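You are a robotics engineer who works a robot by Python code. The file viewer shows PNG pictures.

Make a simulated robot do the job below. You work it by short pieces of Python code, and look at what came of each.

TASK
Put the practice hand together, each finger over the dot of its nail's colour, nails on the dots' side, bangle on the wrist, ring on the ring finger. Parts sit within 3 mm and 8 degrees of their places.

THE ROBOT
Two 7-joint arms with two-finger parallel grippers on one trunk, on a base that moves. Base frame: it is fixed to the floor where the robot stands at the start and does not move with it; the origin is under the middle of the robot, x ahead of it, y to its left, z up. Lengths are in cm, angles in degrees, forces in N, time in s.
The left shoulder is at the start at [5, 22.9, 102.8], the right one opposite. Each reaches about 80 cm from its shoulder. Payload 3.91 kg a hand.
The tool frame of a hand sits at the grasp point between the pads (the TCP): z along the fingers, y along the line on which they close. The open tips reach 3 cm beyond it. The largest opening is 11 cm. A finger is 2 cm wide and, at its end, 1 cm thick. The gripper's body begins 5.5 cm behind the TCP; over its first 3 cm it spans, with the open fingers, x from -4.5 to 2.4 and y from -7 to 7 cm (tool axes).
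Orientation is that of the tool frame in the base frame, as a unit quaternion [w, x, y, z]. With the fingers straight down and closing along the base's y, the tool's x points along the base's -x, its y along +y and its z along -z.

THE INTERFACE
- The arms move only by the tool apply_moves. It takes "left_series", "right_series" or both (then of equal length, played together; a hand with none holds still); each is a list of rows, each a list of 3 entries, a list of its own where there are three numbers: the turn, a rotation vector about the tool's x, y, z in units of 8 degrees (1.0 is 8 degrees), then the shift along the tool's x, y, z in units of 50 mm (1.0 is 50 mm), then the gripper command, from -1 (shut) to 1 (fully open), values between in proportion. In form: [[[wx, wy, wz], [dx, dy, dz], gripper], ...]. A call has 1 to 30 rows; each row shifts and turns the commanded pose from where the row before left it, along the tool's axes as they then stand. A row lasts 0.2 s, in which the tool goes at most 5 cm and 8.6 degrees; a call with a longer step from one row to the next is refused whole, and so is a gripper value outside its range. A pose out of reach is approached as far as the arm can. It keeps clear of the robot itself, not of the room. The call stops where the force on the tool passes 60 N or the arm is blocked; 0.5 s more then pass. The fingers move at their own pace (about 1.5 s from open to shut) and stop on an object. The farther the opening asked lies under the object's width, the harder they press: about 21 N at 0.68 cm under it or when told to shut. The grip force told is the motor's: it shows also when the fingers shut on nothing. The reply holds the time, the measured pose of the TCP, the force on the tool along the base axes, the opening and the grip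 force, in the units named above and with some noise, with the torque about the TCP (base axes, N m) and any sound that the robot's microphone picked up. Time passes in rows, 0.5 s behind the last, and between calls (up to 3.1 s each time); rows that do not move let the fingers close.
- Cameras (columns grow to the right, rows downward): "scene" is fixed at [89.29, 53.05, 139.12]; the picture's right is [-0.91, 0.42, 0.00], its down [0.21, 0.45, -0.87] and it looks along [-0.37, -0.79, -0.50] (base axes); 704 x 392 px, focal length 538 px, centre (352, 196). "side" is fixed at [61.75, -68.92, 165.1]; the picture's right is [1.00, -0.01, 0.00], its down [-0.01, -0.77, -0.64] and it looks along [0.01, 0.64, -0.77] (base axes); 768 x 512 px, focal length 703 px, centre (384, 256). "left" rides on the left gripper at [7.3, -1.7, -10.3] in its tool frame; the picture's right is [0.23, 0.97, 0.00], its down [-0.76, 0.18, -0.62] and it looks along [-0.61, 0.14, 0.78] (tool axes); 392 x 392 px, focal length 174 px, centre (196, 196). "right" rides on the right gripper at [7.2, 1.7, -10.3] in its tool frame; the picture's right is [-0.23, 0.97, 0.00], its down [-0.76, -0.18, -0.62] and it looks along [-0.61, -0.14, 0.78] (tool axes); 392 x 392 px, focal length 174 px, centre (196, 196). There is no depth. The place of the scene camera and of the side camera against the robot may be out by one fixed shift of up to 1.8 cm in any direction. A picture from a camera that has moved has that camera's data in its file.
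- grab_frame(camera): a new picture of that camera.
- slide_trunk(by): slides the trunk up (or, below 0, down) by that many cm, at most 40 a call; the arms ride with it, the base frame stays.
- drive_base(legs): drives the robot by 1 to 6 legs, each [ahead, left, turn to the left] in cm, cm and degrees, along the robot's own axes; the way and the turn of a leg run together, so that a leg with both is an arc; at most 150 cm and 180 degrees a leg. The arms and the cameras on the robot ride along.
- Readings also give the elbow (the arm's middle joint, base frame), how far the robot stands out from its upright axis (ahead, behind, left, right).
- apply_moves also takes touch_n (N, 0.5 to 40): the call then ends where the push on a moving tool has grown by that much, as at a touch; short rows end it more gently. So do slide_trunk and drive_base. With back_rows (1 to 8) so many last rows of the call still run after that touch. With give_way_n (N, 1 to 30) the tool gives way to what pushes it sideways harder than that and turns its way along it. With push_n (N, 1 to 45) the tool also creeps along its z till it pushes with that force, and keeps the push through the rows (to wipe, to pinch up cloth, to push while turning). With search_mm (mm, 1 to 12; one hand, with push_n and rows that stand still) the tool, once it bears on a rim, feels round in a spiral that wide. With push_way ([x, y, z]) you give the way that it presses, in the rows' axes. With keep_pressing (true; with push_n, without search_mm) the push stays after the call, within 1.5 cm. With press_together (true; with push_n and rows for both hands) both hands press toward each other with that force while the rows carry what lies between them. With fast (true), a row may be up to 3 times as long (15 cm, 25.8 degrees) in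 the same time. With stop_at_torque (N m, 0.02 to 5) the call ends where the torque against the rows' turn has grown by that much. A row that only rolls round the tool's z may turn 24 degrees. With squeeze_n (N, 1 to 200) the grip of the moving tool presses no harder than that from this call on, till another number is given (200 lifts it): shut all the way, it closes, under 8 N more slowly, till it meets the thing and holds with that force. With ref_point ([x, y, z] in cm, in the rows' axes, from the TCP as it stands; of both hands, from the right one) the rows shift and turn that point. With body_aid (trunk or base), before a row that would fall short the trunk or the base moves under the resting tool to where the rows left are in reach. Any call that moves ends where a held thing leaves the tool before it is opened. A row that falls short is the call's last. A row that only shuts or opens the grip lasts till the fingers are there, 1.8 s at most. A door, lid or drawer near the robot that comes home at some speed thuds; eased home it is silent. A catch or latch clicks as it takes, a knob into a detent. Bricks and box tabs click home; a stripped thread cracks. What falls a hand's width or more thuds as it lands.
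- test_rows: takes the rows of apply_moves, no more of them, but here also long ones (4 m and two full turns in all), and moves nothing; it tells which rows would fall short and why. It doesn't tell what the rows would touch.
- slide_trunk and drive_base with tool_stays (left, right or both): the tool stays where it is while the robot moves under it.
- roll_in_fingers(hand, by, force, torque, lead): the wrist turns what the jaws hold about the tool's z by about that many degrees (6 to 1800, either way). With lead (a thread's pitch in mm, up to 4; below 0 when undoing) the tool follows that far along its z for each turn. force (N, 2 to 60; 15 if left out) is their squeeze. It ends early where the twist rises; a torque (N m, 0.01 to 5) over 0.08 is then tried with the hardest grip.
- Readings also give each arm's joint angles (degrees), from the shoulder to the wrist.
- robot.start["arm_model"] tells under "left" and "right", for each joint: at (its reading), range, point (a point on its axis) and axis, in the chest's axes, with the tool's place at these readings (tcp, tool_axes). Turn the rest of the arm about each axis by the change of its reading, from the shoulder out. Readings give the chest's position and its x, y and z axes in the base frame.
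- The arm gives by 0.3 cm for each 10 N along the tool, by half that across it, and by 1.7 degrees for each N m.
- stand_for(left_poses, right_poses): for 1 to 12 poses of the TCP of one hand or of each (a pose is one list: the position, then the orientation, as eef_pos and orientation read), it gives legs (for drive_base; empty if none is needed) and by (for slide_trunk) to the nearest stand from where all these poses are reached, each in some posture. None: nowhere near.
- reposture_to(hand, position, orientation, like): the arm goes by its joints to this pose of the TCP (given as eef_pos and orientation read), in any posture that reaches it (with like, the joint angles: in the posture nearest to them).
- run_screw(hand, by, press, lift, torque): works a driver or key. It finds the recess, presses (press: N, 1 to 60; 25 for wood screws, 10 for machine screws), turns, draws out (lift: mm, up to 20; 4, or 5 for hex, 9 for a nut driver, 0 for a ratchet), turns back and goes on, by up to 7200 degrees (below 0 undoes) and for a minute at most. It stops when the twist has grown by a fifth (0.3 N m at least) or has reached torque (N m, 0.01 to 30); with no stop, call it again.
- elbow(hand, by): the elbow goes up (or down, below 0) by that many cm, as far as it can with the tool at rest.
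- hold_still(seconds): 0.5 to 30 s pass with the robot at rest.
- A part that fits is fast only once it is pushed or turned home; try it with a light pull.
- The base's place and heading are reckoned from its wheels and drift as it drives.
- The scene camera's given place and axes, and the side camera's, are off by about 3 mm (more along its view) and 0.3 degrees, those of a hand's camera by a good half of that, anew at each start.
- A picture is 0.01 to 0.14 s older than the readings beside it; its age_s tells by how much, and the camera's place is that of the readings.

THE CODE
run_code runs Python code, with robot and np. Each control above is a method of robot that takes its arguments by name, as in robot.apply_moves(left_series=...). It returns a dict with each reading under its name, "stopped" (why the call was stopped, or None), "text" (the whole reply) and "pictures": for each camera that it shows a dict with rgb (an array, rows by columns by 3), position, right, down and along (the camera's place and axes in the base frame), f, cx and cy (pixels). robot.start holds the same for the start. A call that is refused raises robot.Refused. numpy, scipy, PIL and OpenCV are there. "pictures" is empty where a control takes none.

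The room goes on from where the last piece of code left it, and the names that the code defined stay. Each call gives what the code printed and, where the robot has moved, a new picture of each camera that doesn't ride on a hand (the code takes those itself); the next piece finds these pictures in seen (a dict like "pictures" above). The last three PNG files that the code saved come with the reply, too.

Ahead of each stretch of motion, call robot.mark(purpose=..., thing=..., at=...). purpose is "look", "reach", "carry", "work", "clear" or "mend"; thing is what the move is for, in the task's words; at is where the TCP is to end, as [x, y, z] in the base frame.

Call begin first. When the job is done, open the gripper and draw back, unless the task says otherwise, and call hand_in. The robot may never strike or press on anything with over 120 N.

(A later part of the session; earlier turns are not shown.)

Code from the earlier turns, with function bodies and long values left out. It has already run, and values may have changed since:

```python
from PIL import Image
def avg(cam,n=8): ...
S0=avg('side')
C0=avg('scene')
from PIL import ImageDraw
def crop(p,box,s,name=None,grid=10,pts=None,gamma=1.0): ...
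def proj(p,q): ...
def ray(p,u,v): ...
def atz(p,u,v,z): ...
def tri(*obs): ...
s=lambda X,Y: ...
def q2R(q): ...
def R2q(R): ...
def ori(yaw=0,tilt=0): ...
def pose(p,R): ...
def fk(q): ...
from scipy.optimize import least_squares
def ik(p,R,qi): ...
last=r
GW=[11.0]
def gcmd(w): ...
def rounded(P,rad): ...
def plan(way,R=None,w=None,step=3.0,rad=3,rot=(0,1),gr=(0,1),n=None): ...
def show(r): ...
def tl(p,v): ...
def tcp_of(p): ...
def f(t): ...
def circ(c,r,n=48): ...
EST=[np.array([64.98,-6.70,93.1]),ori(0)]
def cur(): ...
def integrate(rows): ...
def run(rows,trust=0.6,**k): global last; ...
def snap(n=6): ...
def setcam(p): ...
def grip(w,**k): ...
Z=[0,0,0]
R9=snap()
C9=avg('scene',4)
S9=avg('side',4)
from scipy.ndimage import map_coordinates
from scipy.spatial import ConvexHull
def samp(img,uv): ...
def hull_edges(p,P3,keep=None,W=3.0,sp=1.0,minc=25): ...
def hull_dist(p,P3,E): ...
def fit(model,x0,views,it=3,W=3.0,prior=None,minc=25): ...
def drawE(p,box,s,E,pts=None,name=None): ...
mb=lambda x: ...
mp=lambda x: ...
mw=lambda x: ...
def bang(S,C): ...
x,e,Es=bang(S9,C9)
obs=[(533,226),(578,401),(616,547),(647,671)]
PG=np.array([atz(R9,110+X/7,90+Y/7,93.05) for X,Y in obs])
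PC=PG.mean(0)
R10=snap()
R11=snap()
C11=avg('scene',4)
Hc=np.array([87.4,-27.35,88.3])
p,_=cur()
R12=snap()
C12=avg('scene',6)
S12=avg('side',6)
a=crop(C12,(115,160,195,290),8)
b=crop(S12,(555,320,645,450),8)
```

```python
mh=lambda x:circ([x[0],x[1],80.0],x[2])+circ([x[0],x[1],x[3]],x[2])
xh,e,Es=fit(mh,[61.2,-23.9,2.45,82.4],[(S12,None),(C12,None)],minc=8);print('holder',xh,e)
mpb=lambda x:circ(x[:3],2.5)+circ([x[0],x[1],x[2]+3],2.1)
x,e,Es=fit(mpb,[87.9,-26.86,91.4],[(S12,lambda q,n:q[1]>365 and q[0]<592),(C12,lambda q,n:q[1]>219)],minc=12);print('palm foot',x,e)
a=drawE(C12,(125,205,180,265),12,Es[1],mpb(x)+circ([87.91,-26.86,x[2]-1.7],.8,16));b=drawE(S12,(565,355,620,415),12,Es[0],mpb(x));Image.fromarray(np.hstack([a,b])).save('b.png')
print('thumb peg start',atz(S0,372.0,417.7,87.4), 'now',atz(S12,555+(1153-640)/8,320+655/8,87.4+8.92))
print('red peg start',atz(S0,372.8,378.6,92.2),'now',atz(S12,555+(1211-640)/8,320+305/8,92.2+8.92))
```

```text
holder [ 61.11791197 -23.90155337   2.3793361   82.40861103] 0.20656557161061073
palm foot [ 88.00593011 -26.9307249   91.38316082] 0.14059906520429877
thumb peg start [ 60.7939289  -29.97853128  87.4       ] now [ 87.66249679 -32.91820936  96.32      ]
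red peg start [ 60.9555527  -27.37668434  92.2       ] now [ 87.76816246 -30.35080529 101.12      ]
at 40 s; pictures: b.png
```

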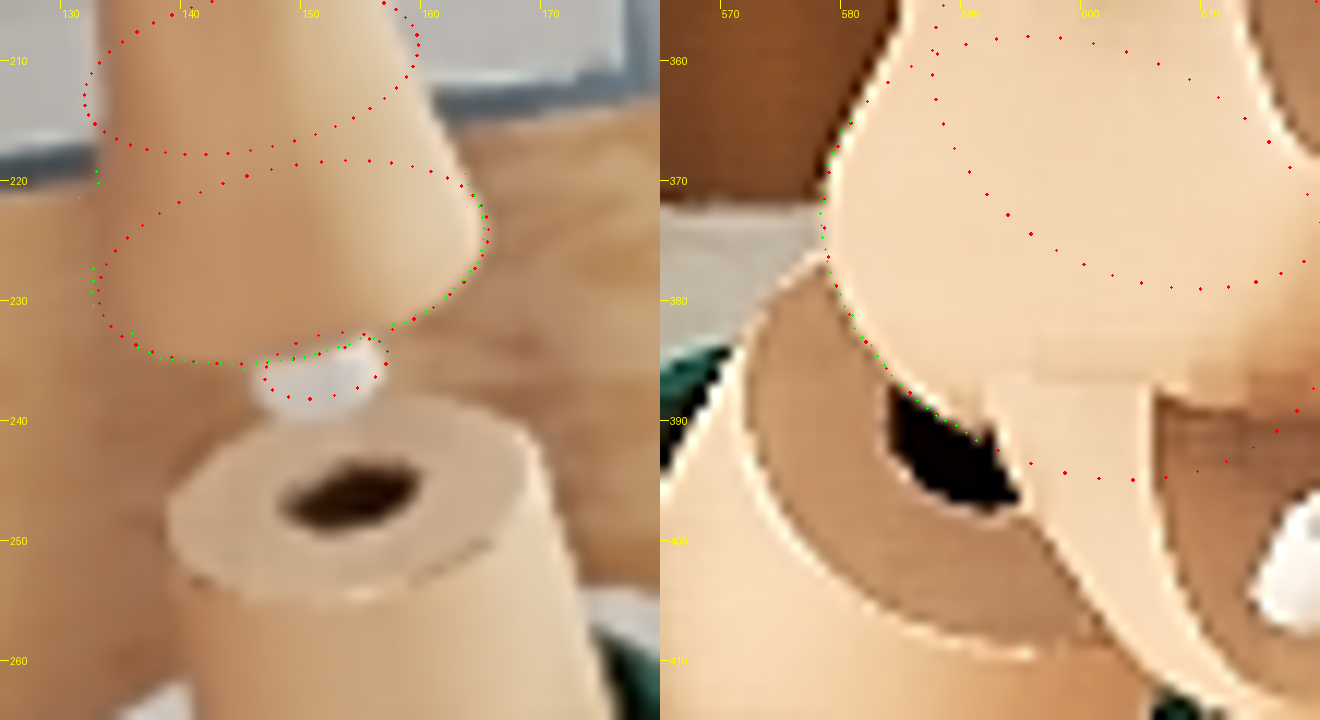

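```python
p,_=cur();t=p+[-.1,.06,0]
run(plan([[t[0],t[1],100.6],[t[0],t[1],97.75]],ori(-93),step=.5,rad=.4),touch_n=6)
C13=avg('scene',6);S13=avg('side',6)
a=crop(C13,(115,175,195,290),8);b=crop(S13,(555,335,645,450),8);Image.fromarray(np.hstack([a,b])).save('b.png')
```

```text
t 42.6 pos [87.41, -27.28, 98.1] yaw,ry,rx [-93.24   0.    -0.16] F [0.1, 0.0, -1.2] T [-0.06, 0.01, -0.04] w 3.05 gf 20.7 
  q [93.8, 61.7, -104.6, 58.1, -82.5, 81.4, -63.8] elb [59.45, -36.94, 121.47] chest [17.59, -3.16, 120.81] stop stopped in row 11 (right hand): the force on the tool changed by as much as was asked; the commanded pose now lies on the row's line, as far along as the tool got
  >> right joints allow a turn about the tool's z of: [230.0, -100.0]
  >> heard: snap
  >> stopped in row 11 (right hand): the force on the tool changed by as much as was asked; the commanded pose now lies on the row's line, as far along as the tool got
  pred [ 87.34 -27.29  97.75] cam [ 87.44 -27.2   98.  ] fk [ 87.39 -27.32  98.18] est [ 87.43 -27.24  98.05]
at 43 s; pictures: scene, side, b.png
```

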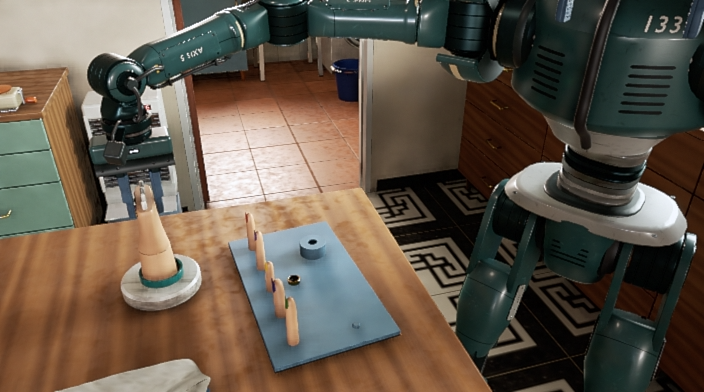

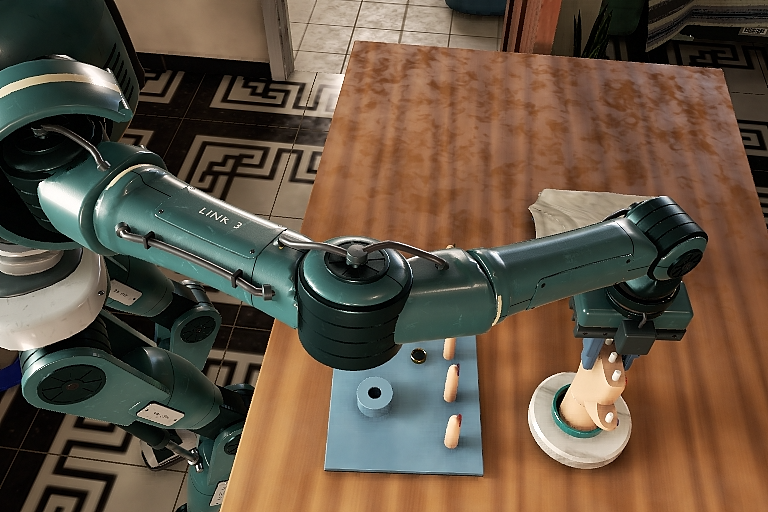

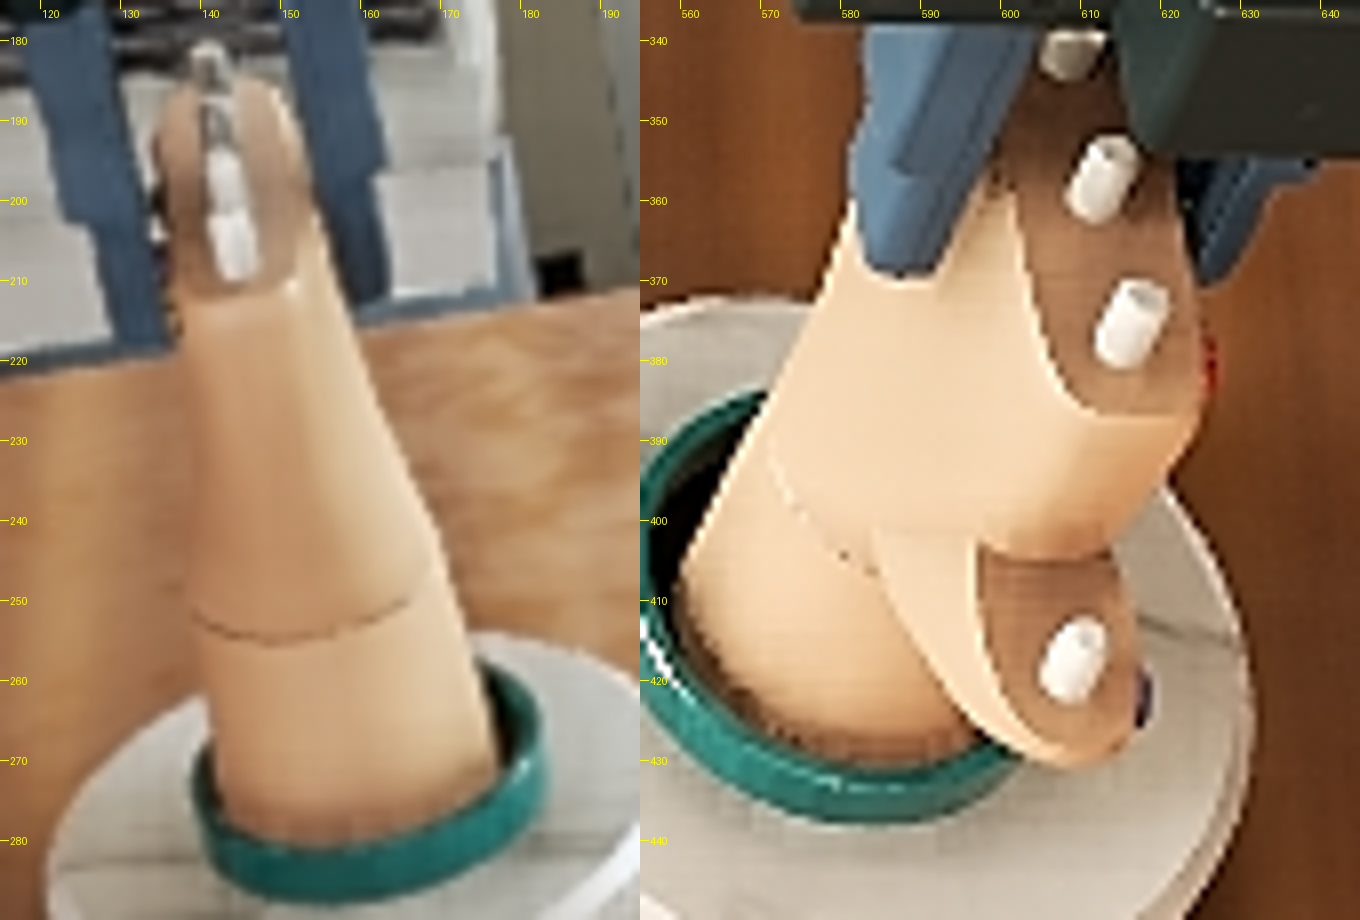

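```python
def dz(d,still=2,**k):
    g=gcmd(GW[0]);return run([[Z,[0,0,-d/5],g]]+[[Z,Z,g]]*still,**k)
robot.mark(purpose='work',thing='palm of the practice hand',at=[87.4,-27.3,98.0])
dz(-.4,trust=1)
dz(+.55,trust=1)
```

```text
t 43.3 pos [87.41, -27.28, 98.1] yaw,ry,rx [-93.24   0.    -0.16] F [0.7, -0.7, 5.6] T [-0.06, 0.09, -0.01] w 3.05 gf 21.1 
  q [93.6, 61.6, -104.5, 57.8, -82.5, 81.4, -64.0] elb [59.52, -36.91, 121.31] chest [17.63, -3.17, 120.7] stop None
  >> right joints allow a turn about the tool's z of: [230.0, -100.0]
  pred [ 87.43 -27.24  97.65] cam [ 87.43 -27.21  98.  ] fk [ 87.48 -27.39  98.03] est [ 87.43 -27.24  97.65]
t 44.0 pos [87.36, -27.28, 98.11] yaw,ry,rx [-9.308e+01 -2.500e-01  7.000e-02] F [2.8, 0.2, -3.4] T [0.04, -0.08, -0.04] w 3.05 gf 21.1 
  q [93.8, 62.0, -104.5, 58.7, -82.7, 81.3, -63.6] elb [59.29, -37.09, 121.38] chest [17.7, -3.28, 120.72] stop None
  >> right joints allow a turn about the tool's z of: [230.0, -100.0]
  pred [ 87.43 -27.24  98.2 ] cam [ 87.21 -27.28  98.08] fk [ 87.39 -27.41  98.04] est [ 87.43 -27.24  98.2 ]
at 44 s; pictures: scene, side
```

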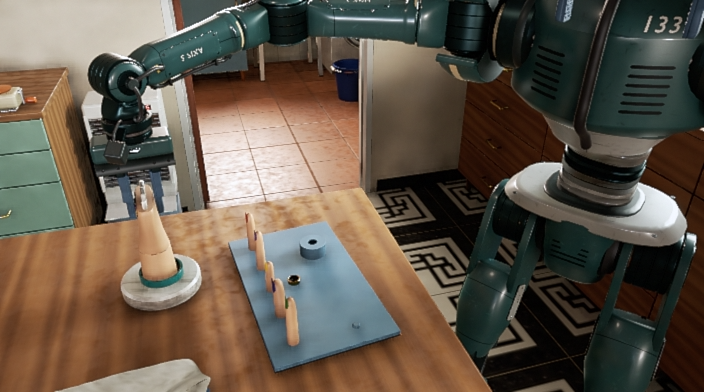

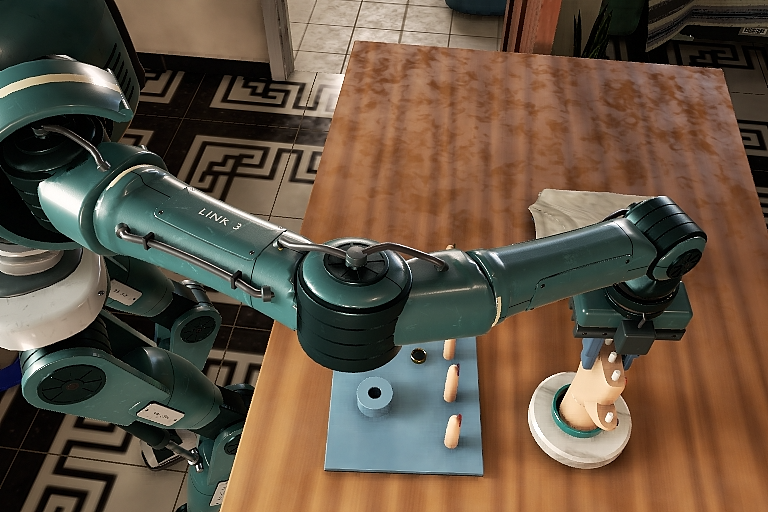

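```python
EST[0]=np.array([87.38,-27.28,98.2])
robot.mark(purpose='clear',thing='palm of the practice hand',at=[87.4,-27.3,104])
grip(4.6)
R14=snap()
FT={'green':(71.84,-4.3),'blue':(71.5,-10.83),'yellow':(71.15,-17.33),'purple':(70.81,-23.83),'red':(70.45,-30.34)}
ZM=80.87
p,_=cur();t=np.array([FT['blue'][0]-.04,FT['blue'][1]-.7])
robot.mark(purpose='reach',thing='finger with the blue nail (thumb)',at=[t[0],t[1],86.7])
run(plan([[p[0],p[1],105],[t[0],t[1],98],[t[0],t[1],91.8]],ori(-93),4.0,step=3.5,rad=[2.5,4],gr=(.3,.6)))
R15=snap();C15=avg('scene',6);S15=avg('side',6)
crop(R15,(120,20,290,250),6,'c.png',pts=sum([circ([*FT[k],ZM],.9 if k!='blue' else 1.08,16) for k in FT],[]))
a=crop(C15,(115,175,195,290),8);b=crop(S15,(555,305,645,440),8*115/135);Image.fromarray(np.hstack([np.array(a)[:918],np.array(b)[:918]])).save('b.png')
```

```text
t 44.8 pos [87.23, -27.39, 98.31] yaw,ry,rx [-9.308e+01 -8.000e-02  8.000e-02] F [0.6, -0.8, 0.1] T [0.0, -0.02, -0.05] w 4.58 gf 0.1 
  q [94.0, 62.2, -104.5, 59.0, -82.8, 81.5, -63.5] elb [59.29, -37.24, 121.18] chest [17.66, -3.27, 120.73] stop None
  >> right joints allow a turn about the tool's z of: [230.0, -100.0]
  pred [ 87.38 -27.28  98.2 ] cam [ 87.2  -27.38  98.22] fk [ 87.28 -27.46  98.23] est [ 87.31 -27.32  98.23]
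t 48.0 pos [71.43, -11.6, 91.87] yaw,ry,rx [-9.259e+01  8.000e-02 -8.000e-02] F [0.0, -0.4, -0.7] T [0.04, 0.0, 0.0] w 4.07 gf 0.0 
  q [89.6, 62.4, -107.6, 102.9, -94.3, 72.8, -18.7] elb [59.36, -37.41, 119.78] chest [17.67, -3.18, 120.64] stop None
  >> right joints allow a turn about the tool's z of: [190.0, -150.0]
  pred [ 71.46 -11.53  91.8 ] cam [ 71.29 -11.58  91.8 ] fk [ 71.38 -11.65  91.79] est [ 71.42 -11.55  91.81]
at 48 s; pictures: scene, side, c.png, b.png
```

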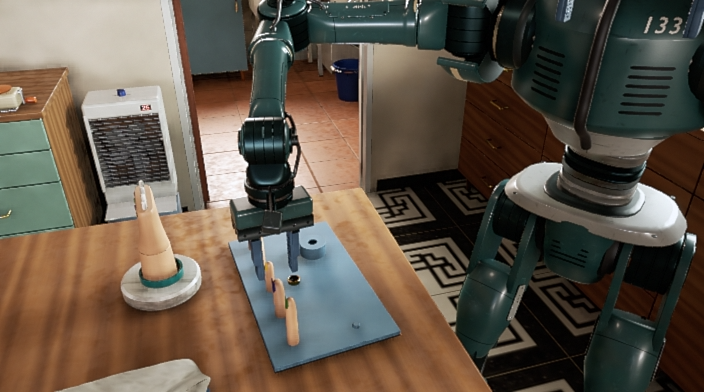

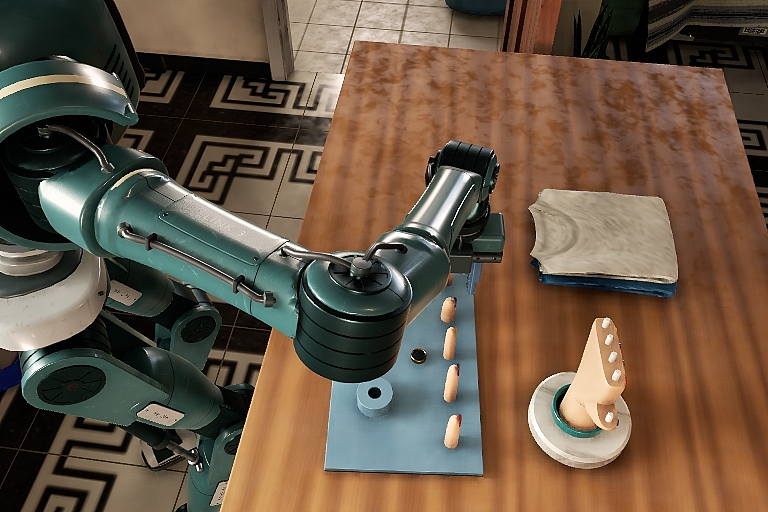

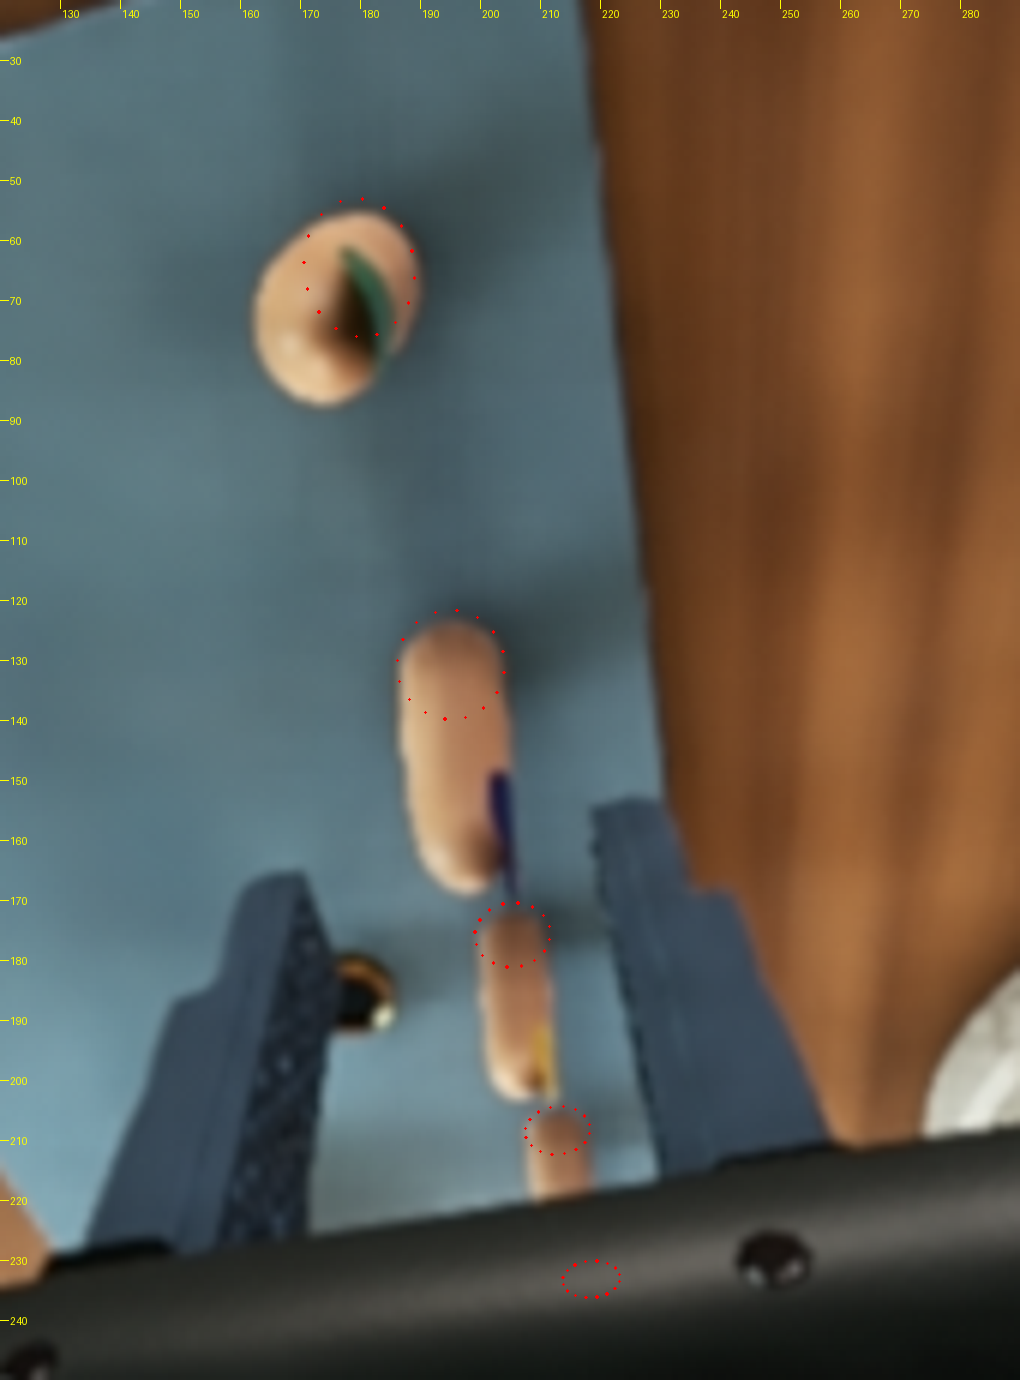

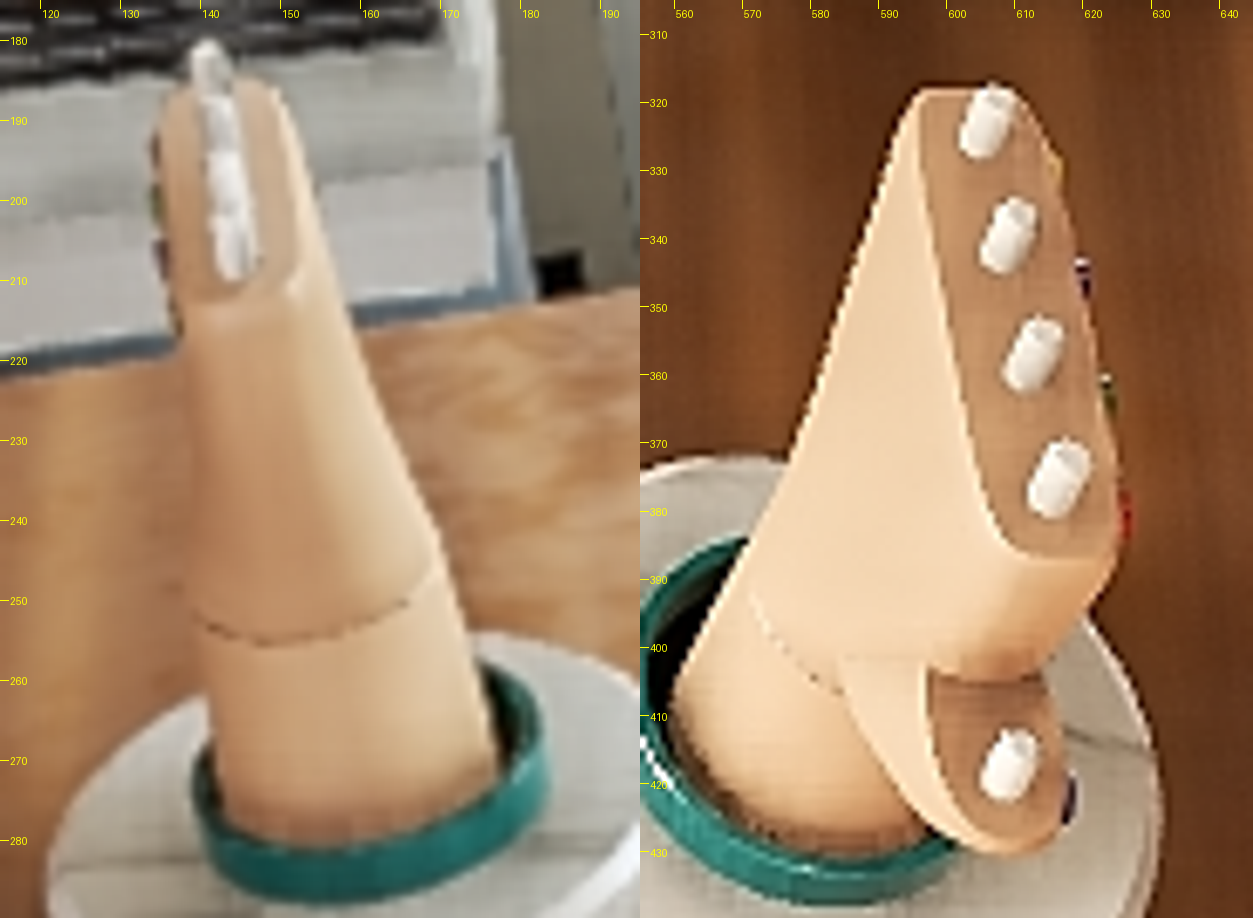

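```python
FF={'green':(72.23,-3.91),'blue':(71.91,-10.44),'yellow':(71.59,-16.95),'purple':(71.28,-23.45),'red':(70.95,-29.96)}
FX={}
for k,c in FF.items():
    m=lambda x:circ([x[0],x[1],80.0],x[2],32)+circ([x[0],x[1],82.0],x[2],32)
    kp=lambda p:(lambda q,n:q[1]>proj(p,[*c,81.5])[1])
    x,e,Es=fit(m,[*c,.9],[(S0,kp(S0)),(C0,kp(C0))],W=2,minc=20);FX[k]=x;print(k,x.round(2),round(e,2))
a=atz(R15,120+341/6,20+248/6,89.2);b=atz(R15,120+381/6,20+375/6,89.2);print('green nail',a,b,np.degrees(np.arctan2(*(a-b)[:2])))
OFF={'yellow':3.43,'purple':1.14,'green':-1.14,'red':-3.43,'blue':-6.07}
PX={}
for k,o_ in OFF.items():
    z0=96.65 if k!='blue' else 91.85
    m=lambda x:circ([x[0],x[1],z0],x[2],24)+circ([x[0],x[1],z0+1.2],x[2],24)+circ([x[0],x[1],z0+1.4],x[2]-.12,24)
    x,e,Es=fit(m,[87.9+o_*.05,-26.86+o_,.36],[(S15,None)],W=2.5);PX[k]=x;print('peg',k,x.round(2),round(e,2))
for k in('green','blue','yellow'):
    c=FT[k];r_=FX[k][2]
    m=lambda x:circ([x[0],x[1],ZM],r_,32)+circ([x[0],x[1],ZM+2],r_,32)
    x,e,Es=fit(m,[*c],[(R15,lambda q,n:q[1]<proj(R15,[*c,ZM+1.2])[1] and (k!='green' or q[0]>176))],W=3,minc=10);print('hand cam',k,x.round(2),round(e,2))
    if k=='blue': drawE(R15,(175,110,225,180),12,Es[0],m(x),'a.png')
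for k in('yellow','purple','green'):
    o_=OFF[k];z0=97.6
    m=lambda x:circ([x[0],x[1],z0],x[2],24)+circ([x[0],x[1],z0+1.2],x[2],24)+circ([x[0],x[1],z0+1.4],x[2]-.12,24)
    x,e,Es=fit(m,[87.4+o_*.05,-27.3+o_,.36],[(R14,None)],W=2.5,minc=12);print('peg hand cam',k,x.round(2),round(e,2))
```

```text
green [72.16 -4.    0.81] 0.33
blue [ 71.81 -10.41   0.96] 0.26
yellow [ 71.5  -16.92   0.72] 0.28
purple [ 71.21 -23.4    0.78] 0.27
red [ 70.89 -29.84   0.87] 0.14
green nail [72.38182703 -4.02794007 89.2       ] [72.42507134 -5.13190705 89.2       ] -2.2432283429012037
peg yellow [ 88.07 -23.26   0.33] 0.11
peg purple [ 87.93 -25.57   0.32] 0.19
peg green [ 87.85 -27.86   0.32] 0.13
peg red [ 87.75 -30.19   0.36] 0.1
peg blue [ 87.59 -32.81   0.34] 0.16
hand cam green [71.94 -4.44] 0.05
hand cam blue [ 71.5  -10.91] 0.24
hand cam yellow [ 71.13 -17.38] 0.2
peg hand cam yellow [ 87.66 -23.96   0.35] 0.1
peg hand cam purple [ 87.54 -26.2    0.34] 0.19
peg hand cam green [ 87.41 -28.42   0.34] 0.3
at 48 s; pictures: a.png
```

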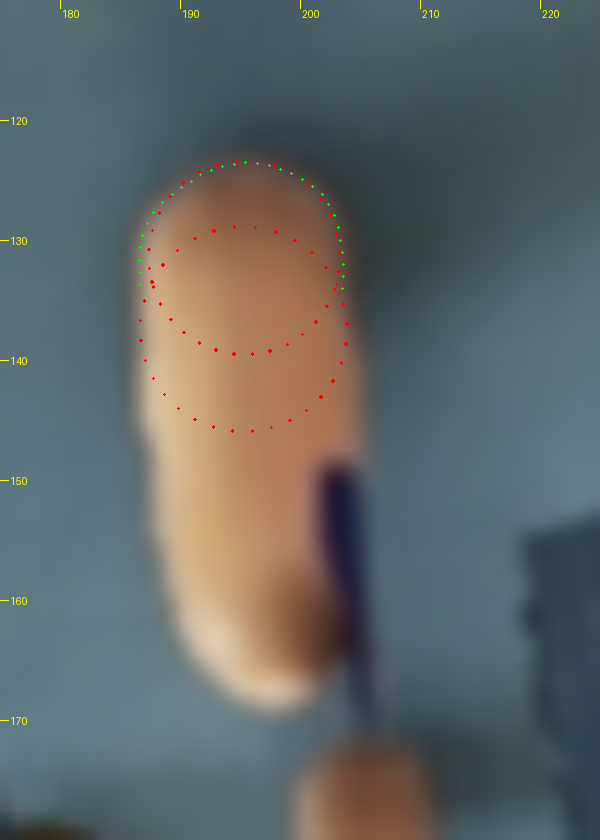

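```python
run(plan([[71.46,-11.55,89.5],[71.46,-11.55,86.7]],ori(-93),3.4,step=1.6))
Ra=snap()
run([[Z,Z,gcmd(w)] for w in(2.5,2.1,1.7,0.9)])
Rb=snap();Sb=avg('side',4)
def two(A,B_,box=(160,120,240,235),s=9,name='c.png',pa=None,pb=None):
    Image.fromarray(np.hstack([crop(A,box,s,pts=pa),crop(B_,box,s,pts=pb)])).save(name)
two(Ra,Rb)
```

```text
t 49.3 pos [71.48, -11.76, 86.57] yaw,ry,rx [-9.259e+01  8.000e-02 -8.000e-02] F [-0.6, 0.4, -0.5] T [0.0, 0.03, 0.01] w 3.44 gf 0.1 
  q [84.9, 59.6, -111.1, 98.8, -96.9, 65.4, -18.8] elb [59.62, -36.3, 118.32] chest [17.67, -3.18, 120.67] stop None
  >> right joints allow a turn about the tool's z of: [190.0, -150.0]
  pred [ 71.46 -11.55  86.7 ] cam [ 71.48 -11.69  86.6 ] fk [ 71.47 -11.7   86.66] est [ 71.47 -11.62  86.65]
t 50.7 pos [71.47, -11.72, 86.56] yaw,ry,rx [-9.316e+01 -8.000e-02 -8.000e-02] F [-0.3, 0.2, 0.4] T [0.01, -0.01, 0.02] w 1.79 gf 17.4 
  q [84.8, 59.6, -111.0, 98.8, -97.0, 65.4, -18.4] elb [59.65, -36.19, 118.08] chest [17.67, -3.18, 120.67] stop None
  >> right joints allow a turn about the tool's z of: [190.0, -150.0]
  pred [ 71.47 -11.62  86.65] cam [ 71.37 -11.63  86.66] fk [ 71.48 -11.69  86.64] est [ 71.45 -11.64  86.64]
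at 51 s; pictures: scene, side, c.png
```

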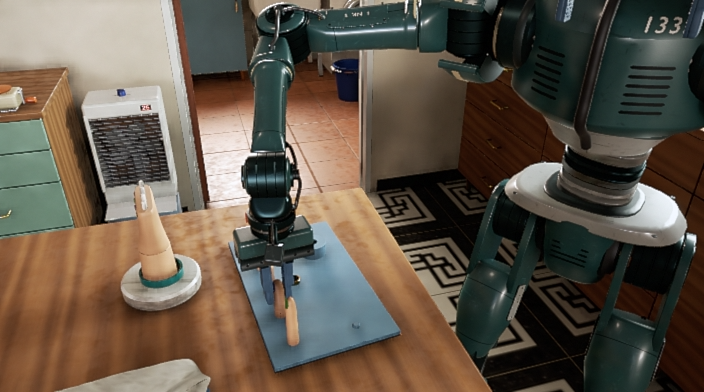

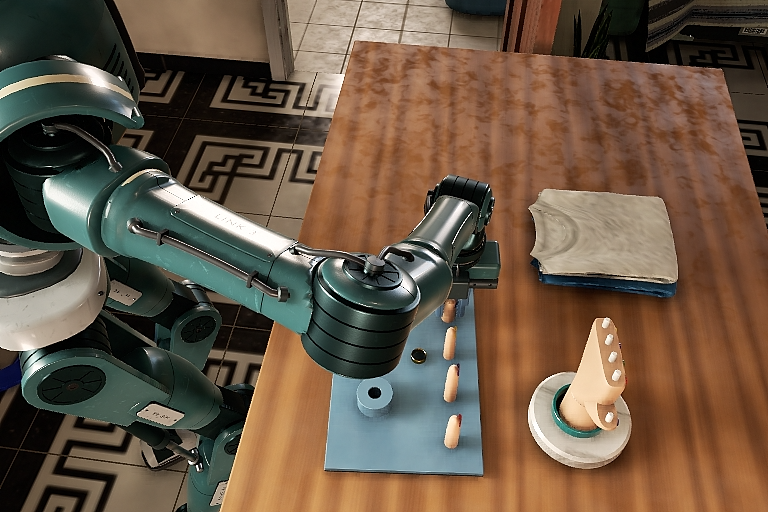

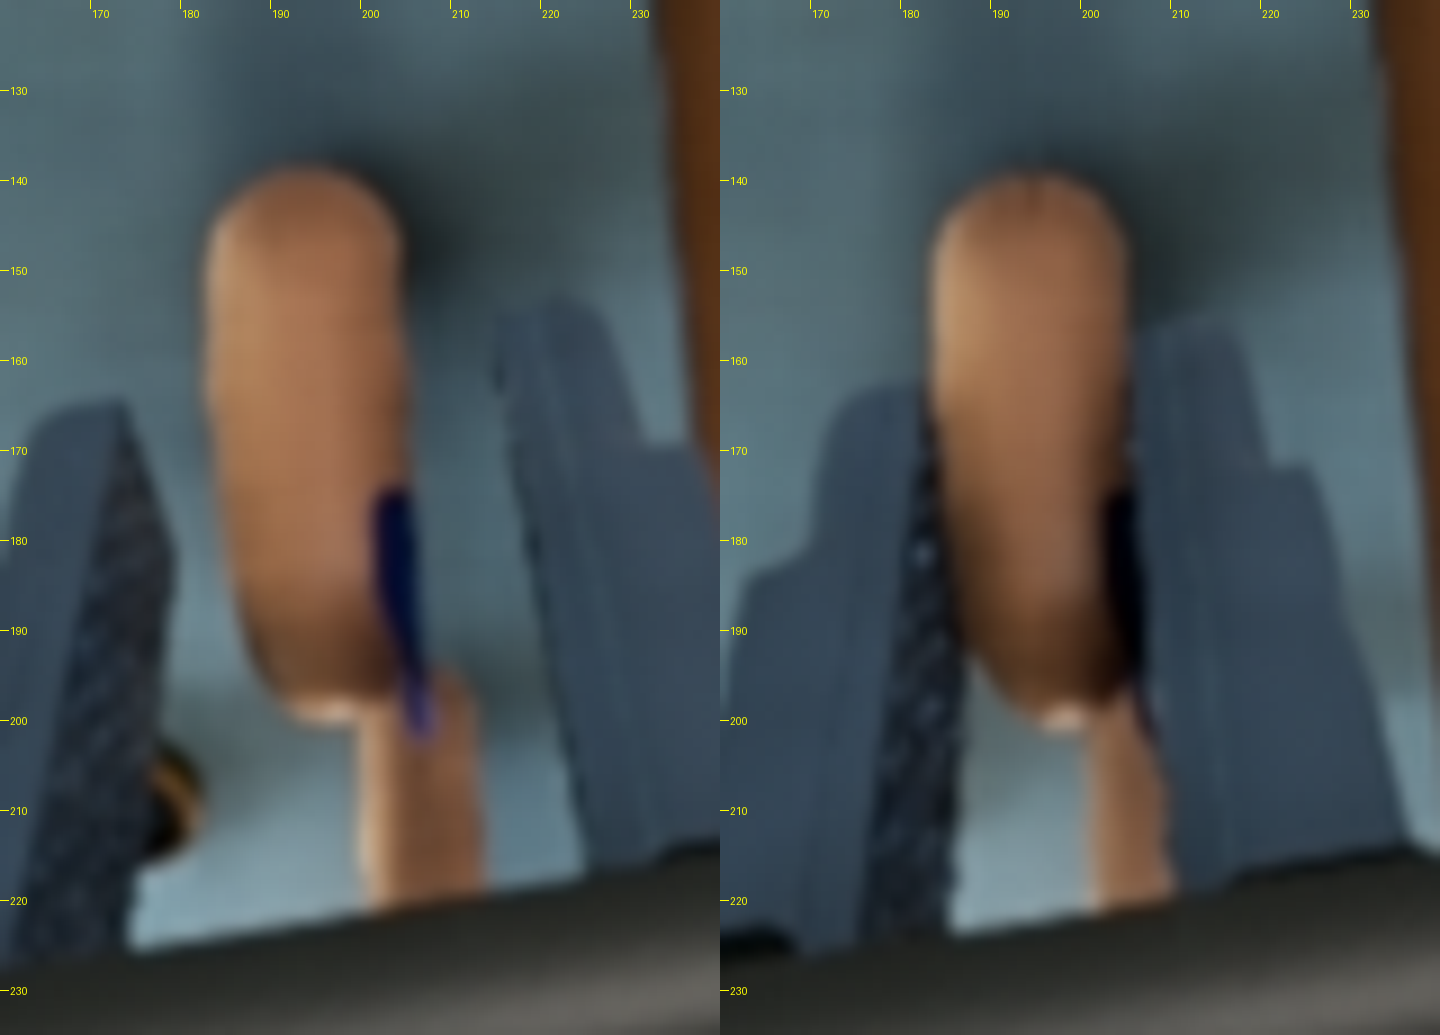

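```python
def foot_in_hand(Rp,r_,zt,x0=0.0,draw=None):
    m=lambda x:[tl(Rp,q) for q in circ([x[0],x[1],zt],r_,32)+circ([x[0],x[1],zt-1.8],r_,32)]
    x,e,Es=fit(m,[x0,0],[(Rp,lambda q,n:q[1]<proj(Rp,tl(Rp,[x0,0,zt-1.0]))[1])],W=3,minc=10)
    if draw: drawE(Rp,(170,110,225,200),11,Es[0],m(x),draw)
    return x,e
print('foot in hand',foot_in_hand(Rb,.96,86.62-ZM,.75))
ZPK=86.62
p,_=cur();t=[87.09,-34.13]
robot.mark(purpose='carry',thing='finger with the blue nail (thumb)',at=[t[0],t[1],98.6])
rows=plan([[p[0],p[1],100],[82.5,-35.3,101.8],[t[0],t[1],101.2],[t[0],t[1],100.7]],ori(-93),step=3,rad=[5,4,.5])
print(len(rows),robot.test_rows(right_series=rows)['text'])
run(rows)
Rc=snap();Sc=avg('side',6);Cc=avg('scene',6)
two(Rb,Rc,(160,100,240,215))
a=crop(Cc,(110,140,180,240),9);b=crop(Sc,(575,345,655,445),9);Image.fromarray(np.hstack([a,b])).save('b.png')
```

```text
foot in hand (array([0.72387848, 0.00904775]), np.float64(0.30642328151415654))
19 every row is in reach
t 54.9 pos [87.2, -34.26, 100.73] yaw,ry,rx [-9.316e+01 -8.000e-02 -8.000e-02] F [-0.1, -1.1, 0.2] T [-0.01, 0.03, 0.03] w 1.79 gf 17.6 
  q [97.2, 67.3, -104.1, 54.7, -83.4, 85.6, -72.7] elb [57.59, -39.72, 121.73] chest [17.7, -3.23, 120.71] stop None
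  >> right joints allow a turn about the tool's z of: [240.0, -100.0]
  pred [ 87.09 -34.13 100.7 ] cam [ 87.06 -34.26 100.85] fk [ 87.13 -34.29 100.86] est [ 87.11 -34.18 100.74]
at 55 s; pictures: scene, side, c.png, b.png
```

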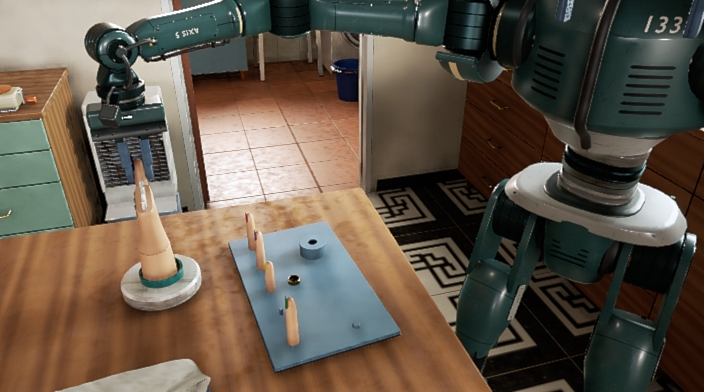

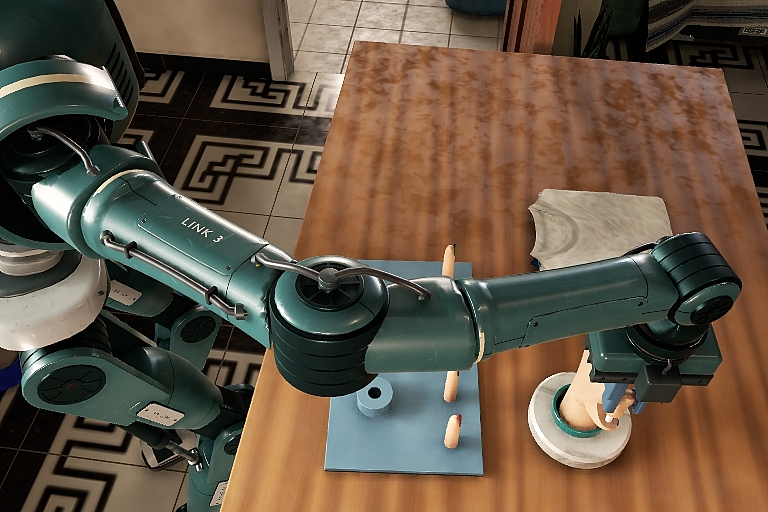

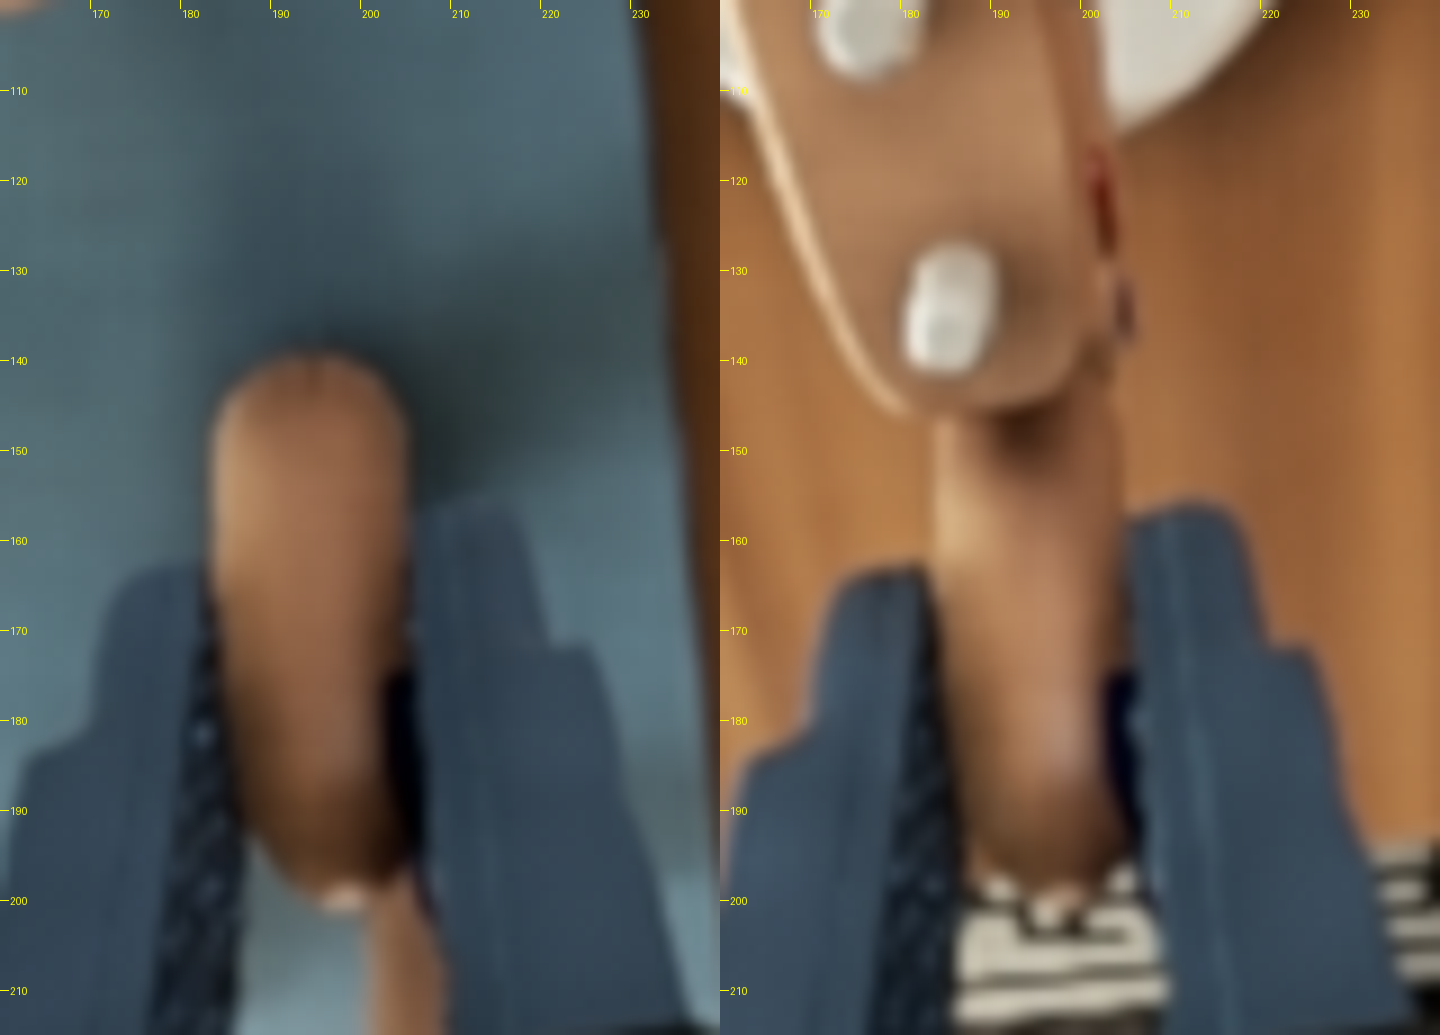

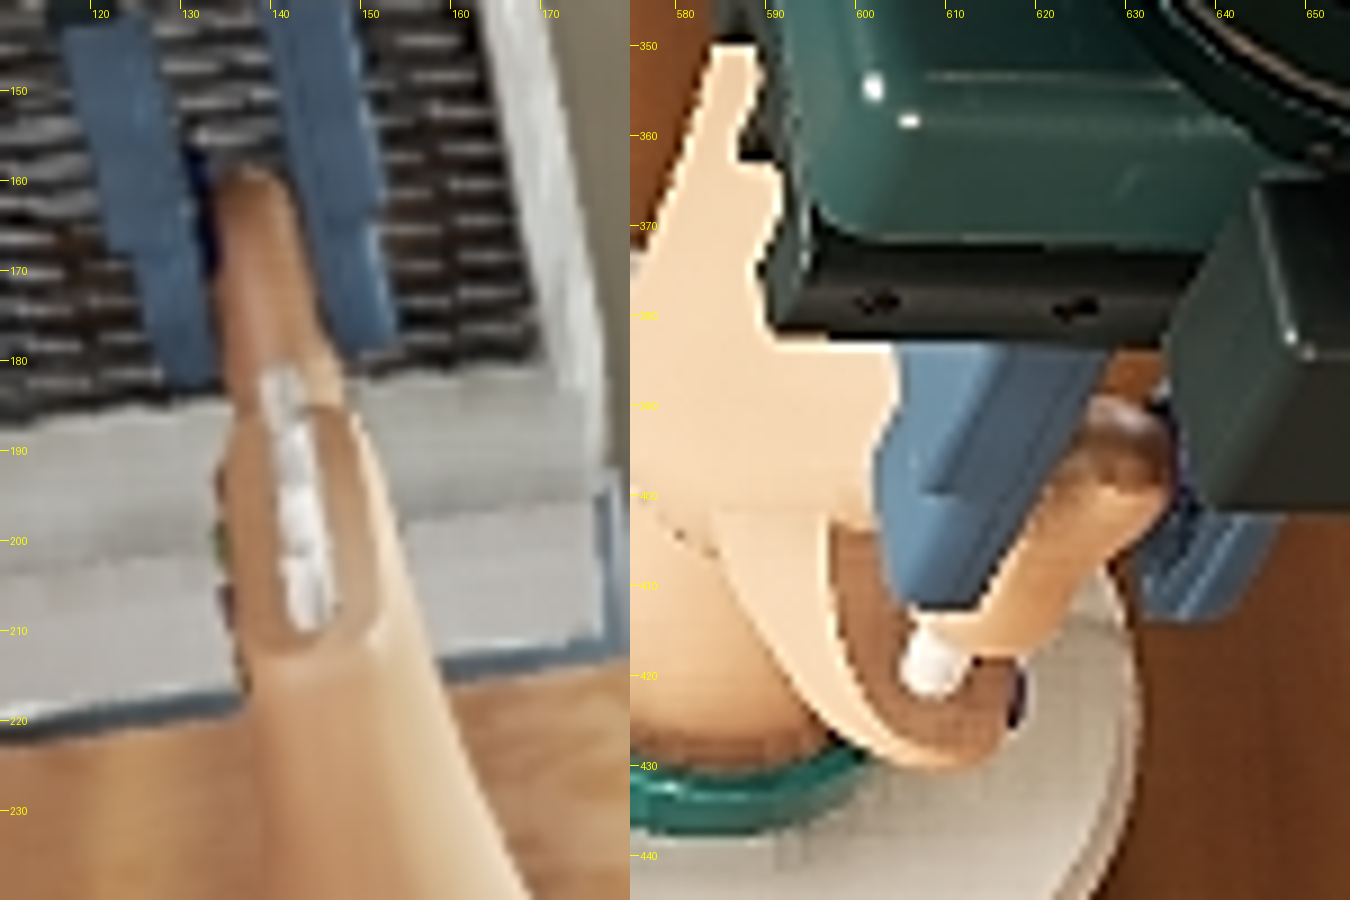

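```python
def pegm(c,z0,r=.345,h=1.5): return circ([c[0],c[1],z0],r,24)+circ([c[0],c[1],z0+h-.2],r,24)+circ([c[0],c[1],z0+h],r-.12,24)
zf=80+(100.78-ZPK)-.1
m=lambda x:circ([x[0],x[1],zf],.96,32)+circ([x[0],x[1],zf+1.8],.96,32)
x,e,Es=fit(m,[87.6,-32.9],[(Sc,lambda q,n:q[1]>411 and q[0]>613)],W=2.5,minc=15);print('foot side',x,e)
xp,e,_=fit(lambda x:pegm(x,91.85),[87.6,-32.85],[(S15,None)],W=2);print('peg side',xp)
drawE(Sc,(590,385,645,435),14,Es[0],m(x)+circ([*xp,zf],.05,6),'a.png')
for k in('yellow','purple','green','red'):
    o_=OFF[k]
    x,e,Es=fit(lambda x:pegm(x,97.5),[87.48+o_*.055,-27.3+o_],[(Rc,None)],W=3,minc=12);print('peg hand cam',k,x.round(2),round(e,2),Rc['R'].inv().apply(np.r_[x,97.5]-Rc['tcp']).round(2))
crop(Rc,(110,0,240,160),7,'b.png',pts=sum([pegm([87.48+o_*.055,-27.3+o_],97.5) for o_ in list(OFF.values())[:4]],[]))
```

```text
foot side [ 87.75788356 -32.75884141] 0.1444245681657012
peg side [ 87.57795202 -32.82863425]
peg hand cam yellow [ 87.71 -23.97] 0.64 [10.23  0.06  3.23]
peg hand cam purple [ 87.53 -26.38] 0.16 [7.81 0.01 3.23]
peg hand cam green [ 87.39 -28.62] 0.11 [ 5.57 -0.01  3.23]
peg hand cam red [ 87.25 -30.86] 0.23 [ 3.33 -0.03  3.23]
at 55 s; pictures: a.png, b.png
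```

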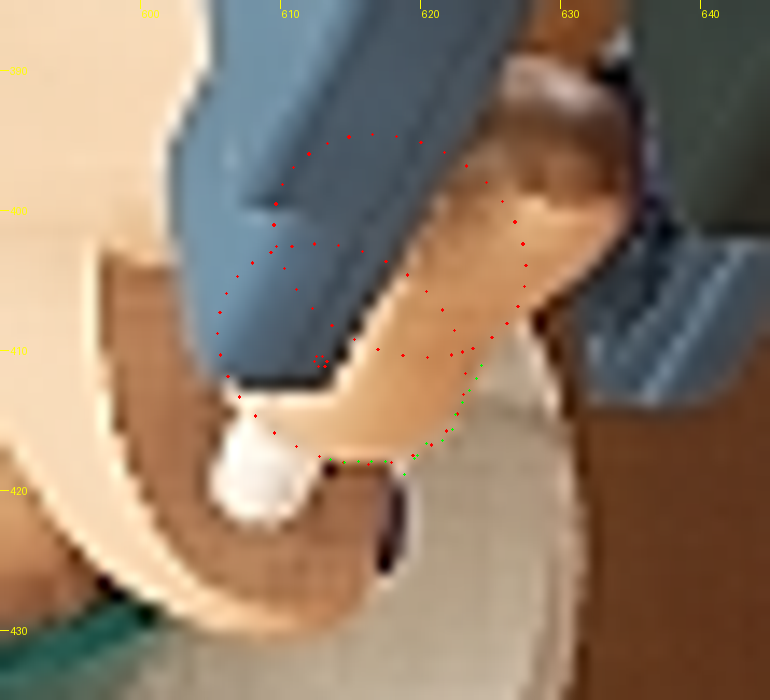

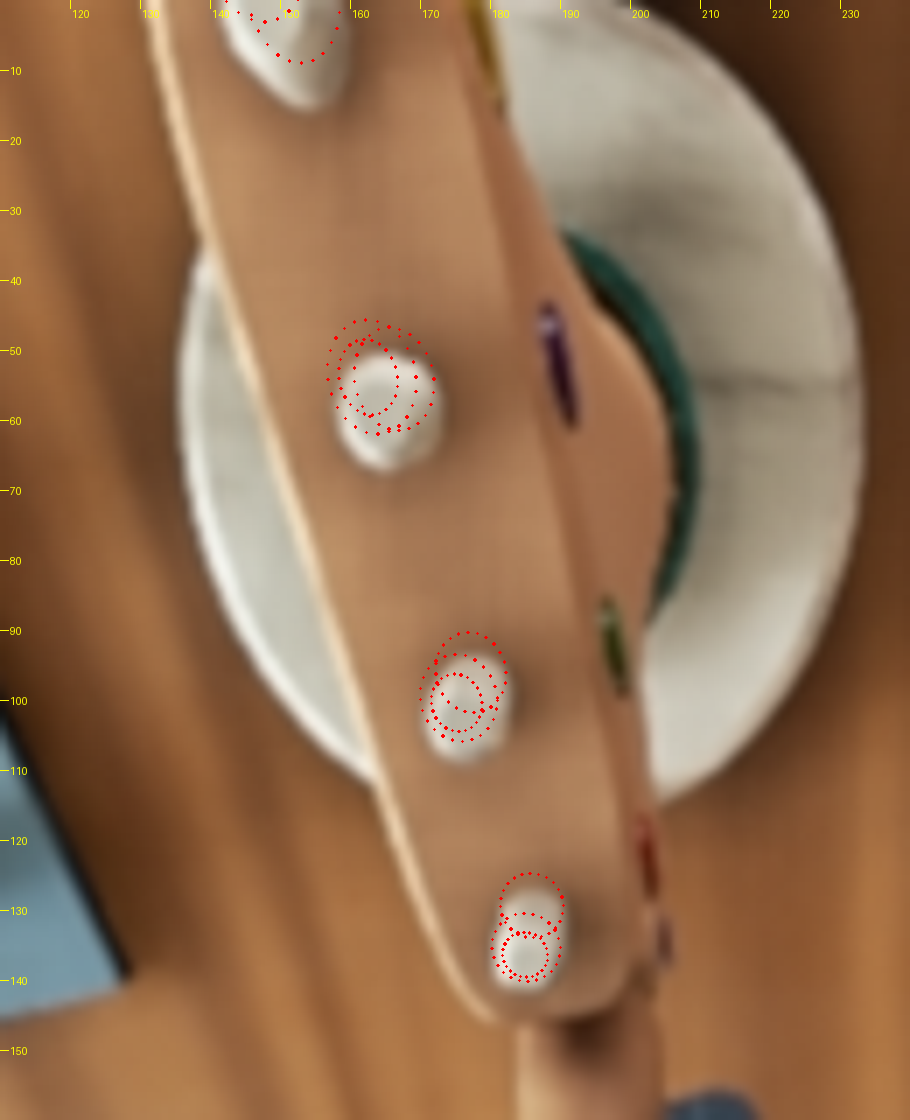

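```python
p,_=cur();t=p+[-.1,0,0]
run(plan([[t[0],t[1],100.3],[t[0],t[1],98.1]],ori(-93),step=.4,rad=.2),touch_n=6)
Rd=snap();Sd=avg('side',6)
a=crop(Rd,(160,100,240,200),9);b=crop(Sd,(575,355,655,455),9);Image.fromarray(np.hstack([a,b])).save('b.png')
```

```text
t 57.5 pos [87.02, -34.21, 98.51] yaw,ry,rx [-9.316e+01 -8.000e-02 -8.000e-02] F [-0.3, -0.5, 0.3] T [0.02, -0.06, -0.04] w 1.79 gf 18.2 
  q [94.1, 67.2, -104.1, 54.6, -82.7, 82.5, -72.8] elb [57.69, -39.55, 120.79] chest [17.69, -3.22, 120.7] stop stopped in row 9 (right hand): the force on the tool changed by as much as was asked; the commanded pose now lies on the row's line, as far along as the tool got
  >> right joints allow a turn about the tool's z of: [240.0, -100.0]
  >> heard: snap
  >> stopped in row 9 (right hand): the force on the tool changed by as much as was asked; the commanded pose now lies on the row's line, as far along as the tool got
  pred [ 87.01 -34.18  98.1 ] cam [ 87.03 -34.33  98.46] fk [ 87.09 -34.28  98.57] est [ 87.03 -34.27  98.49]
at 57 s; pictures: scene, side, b.png
```

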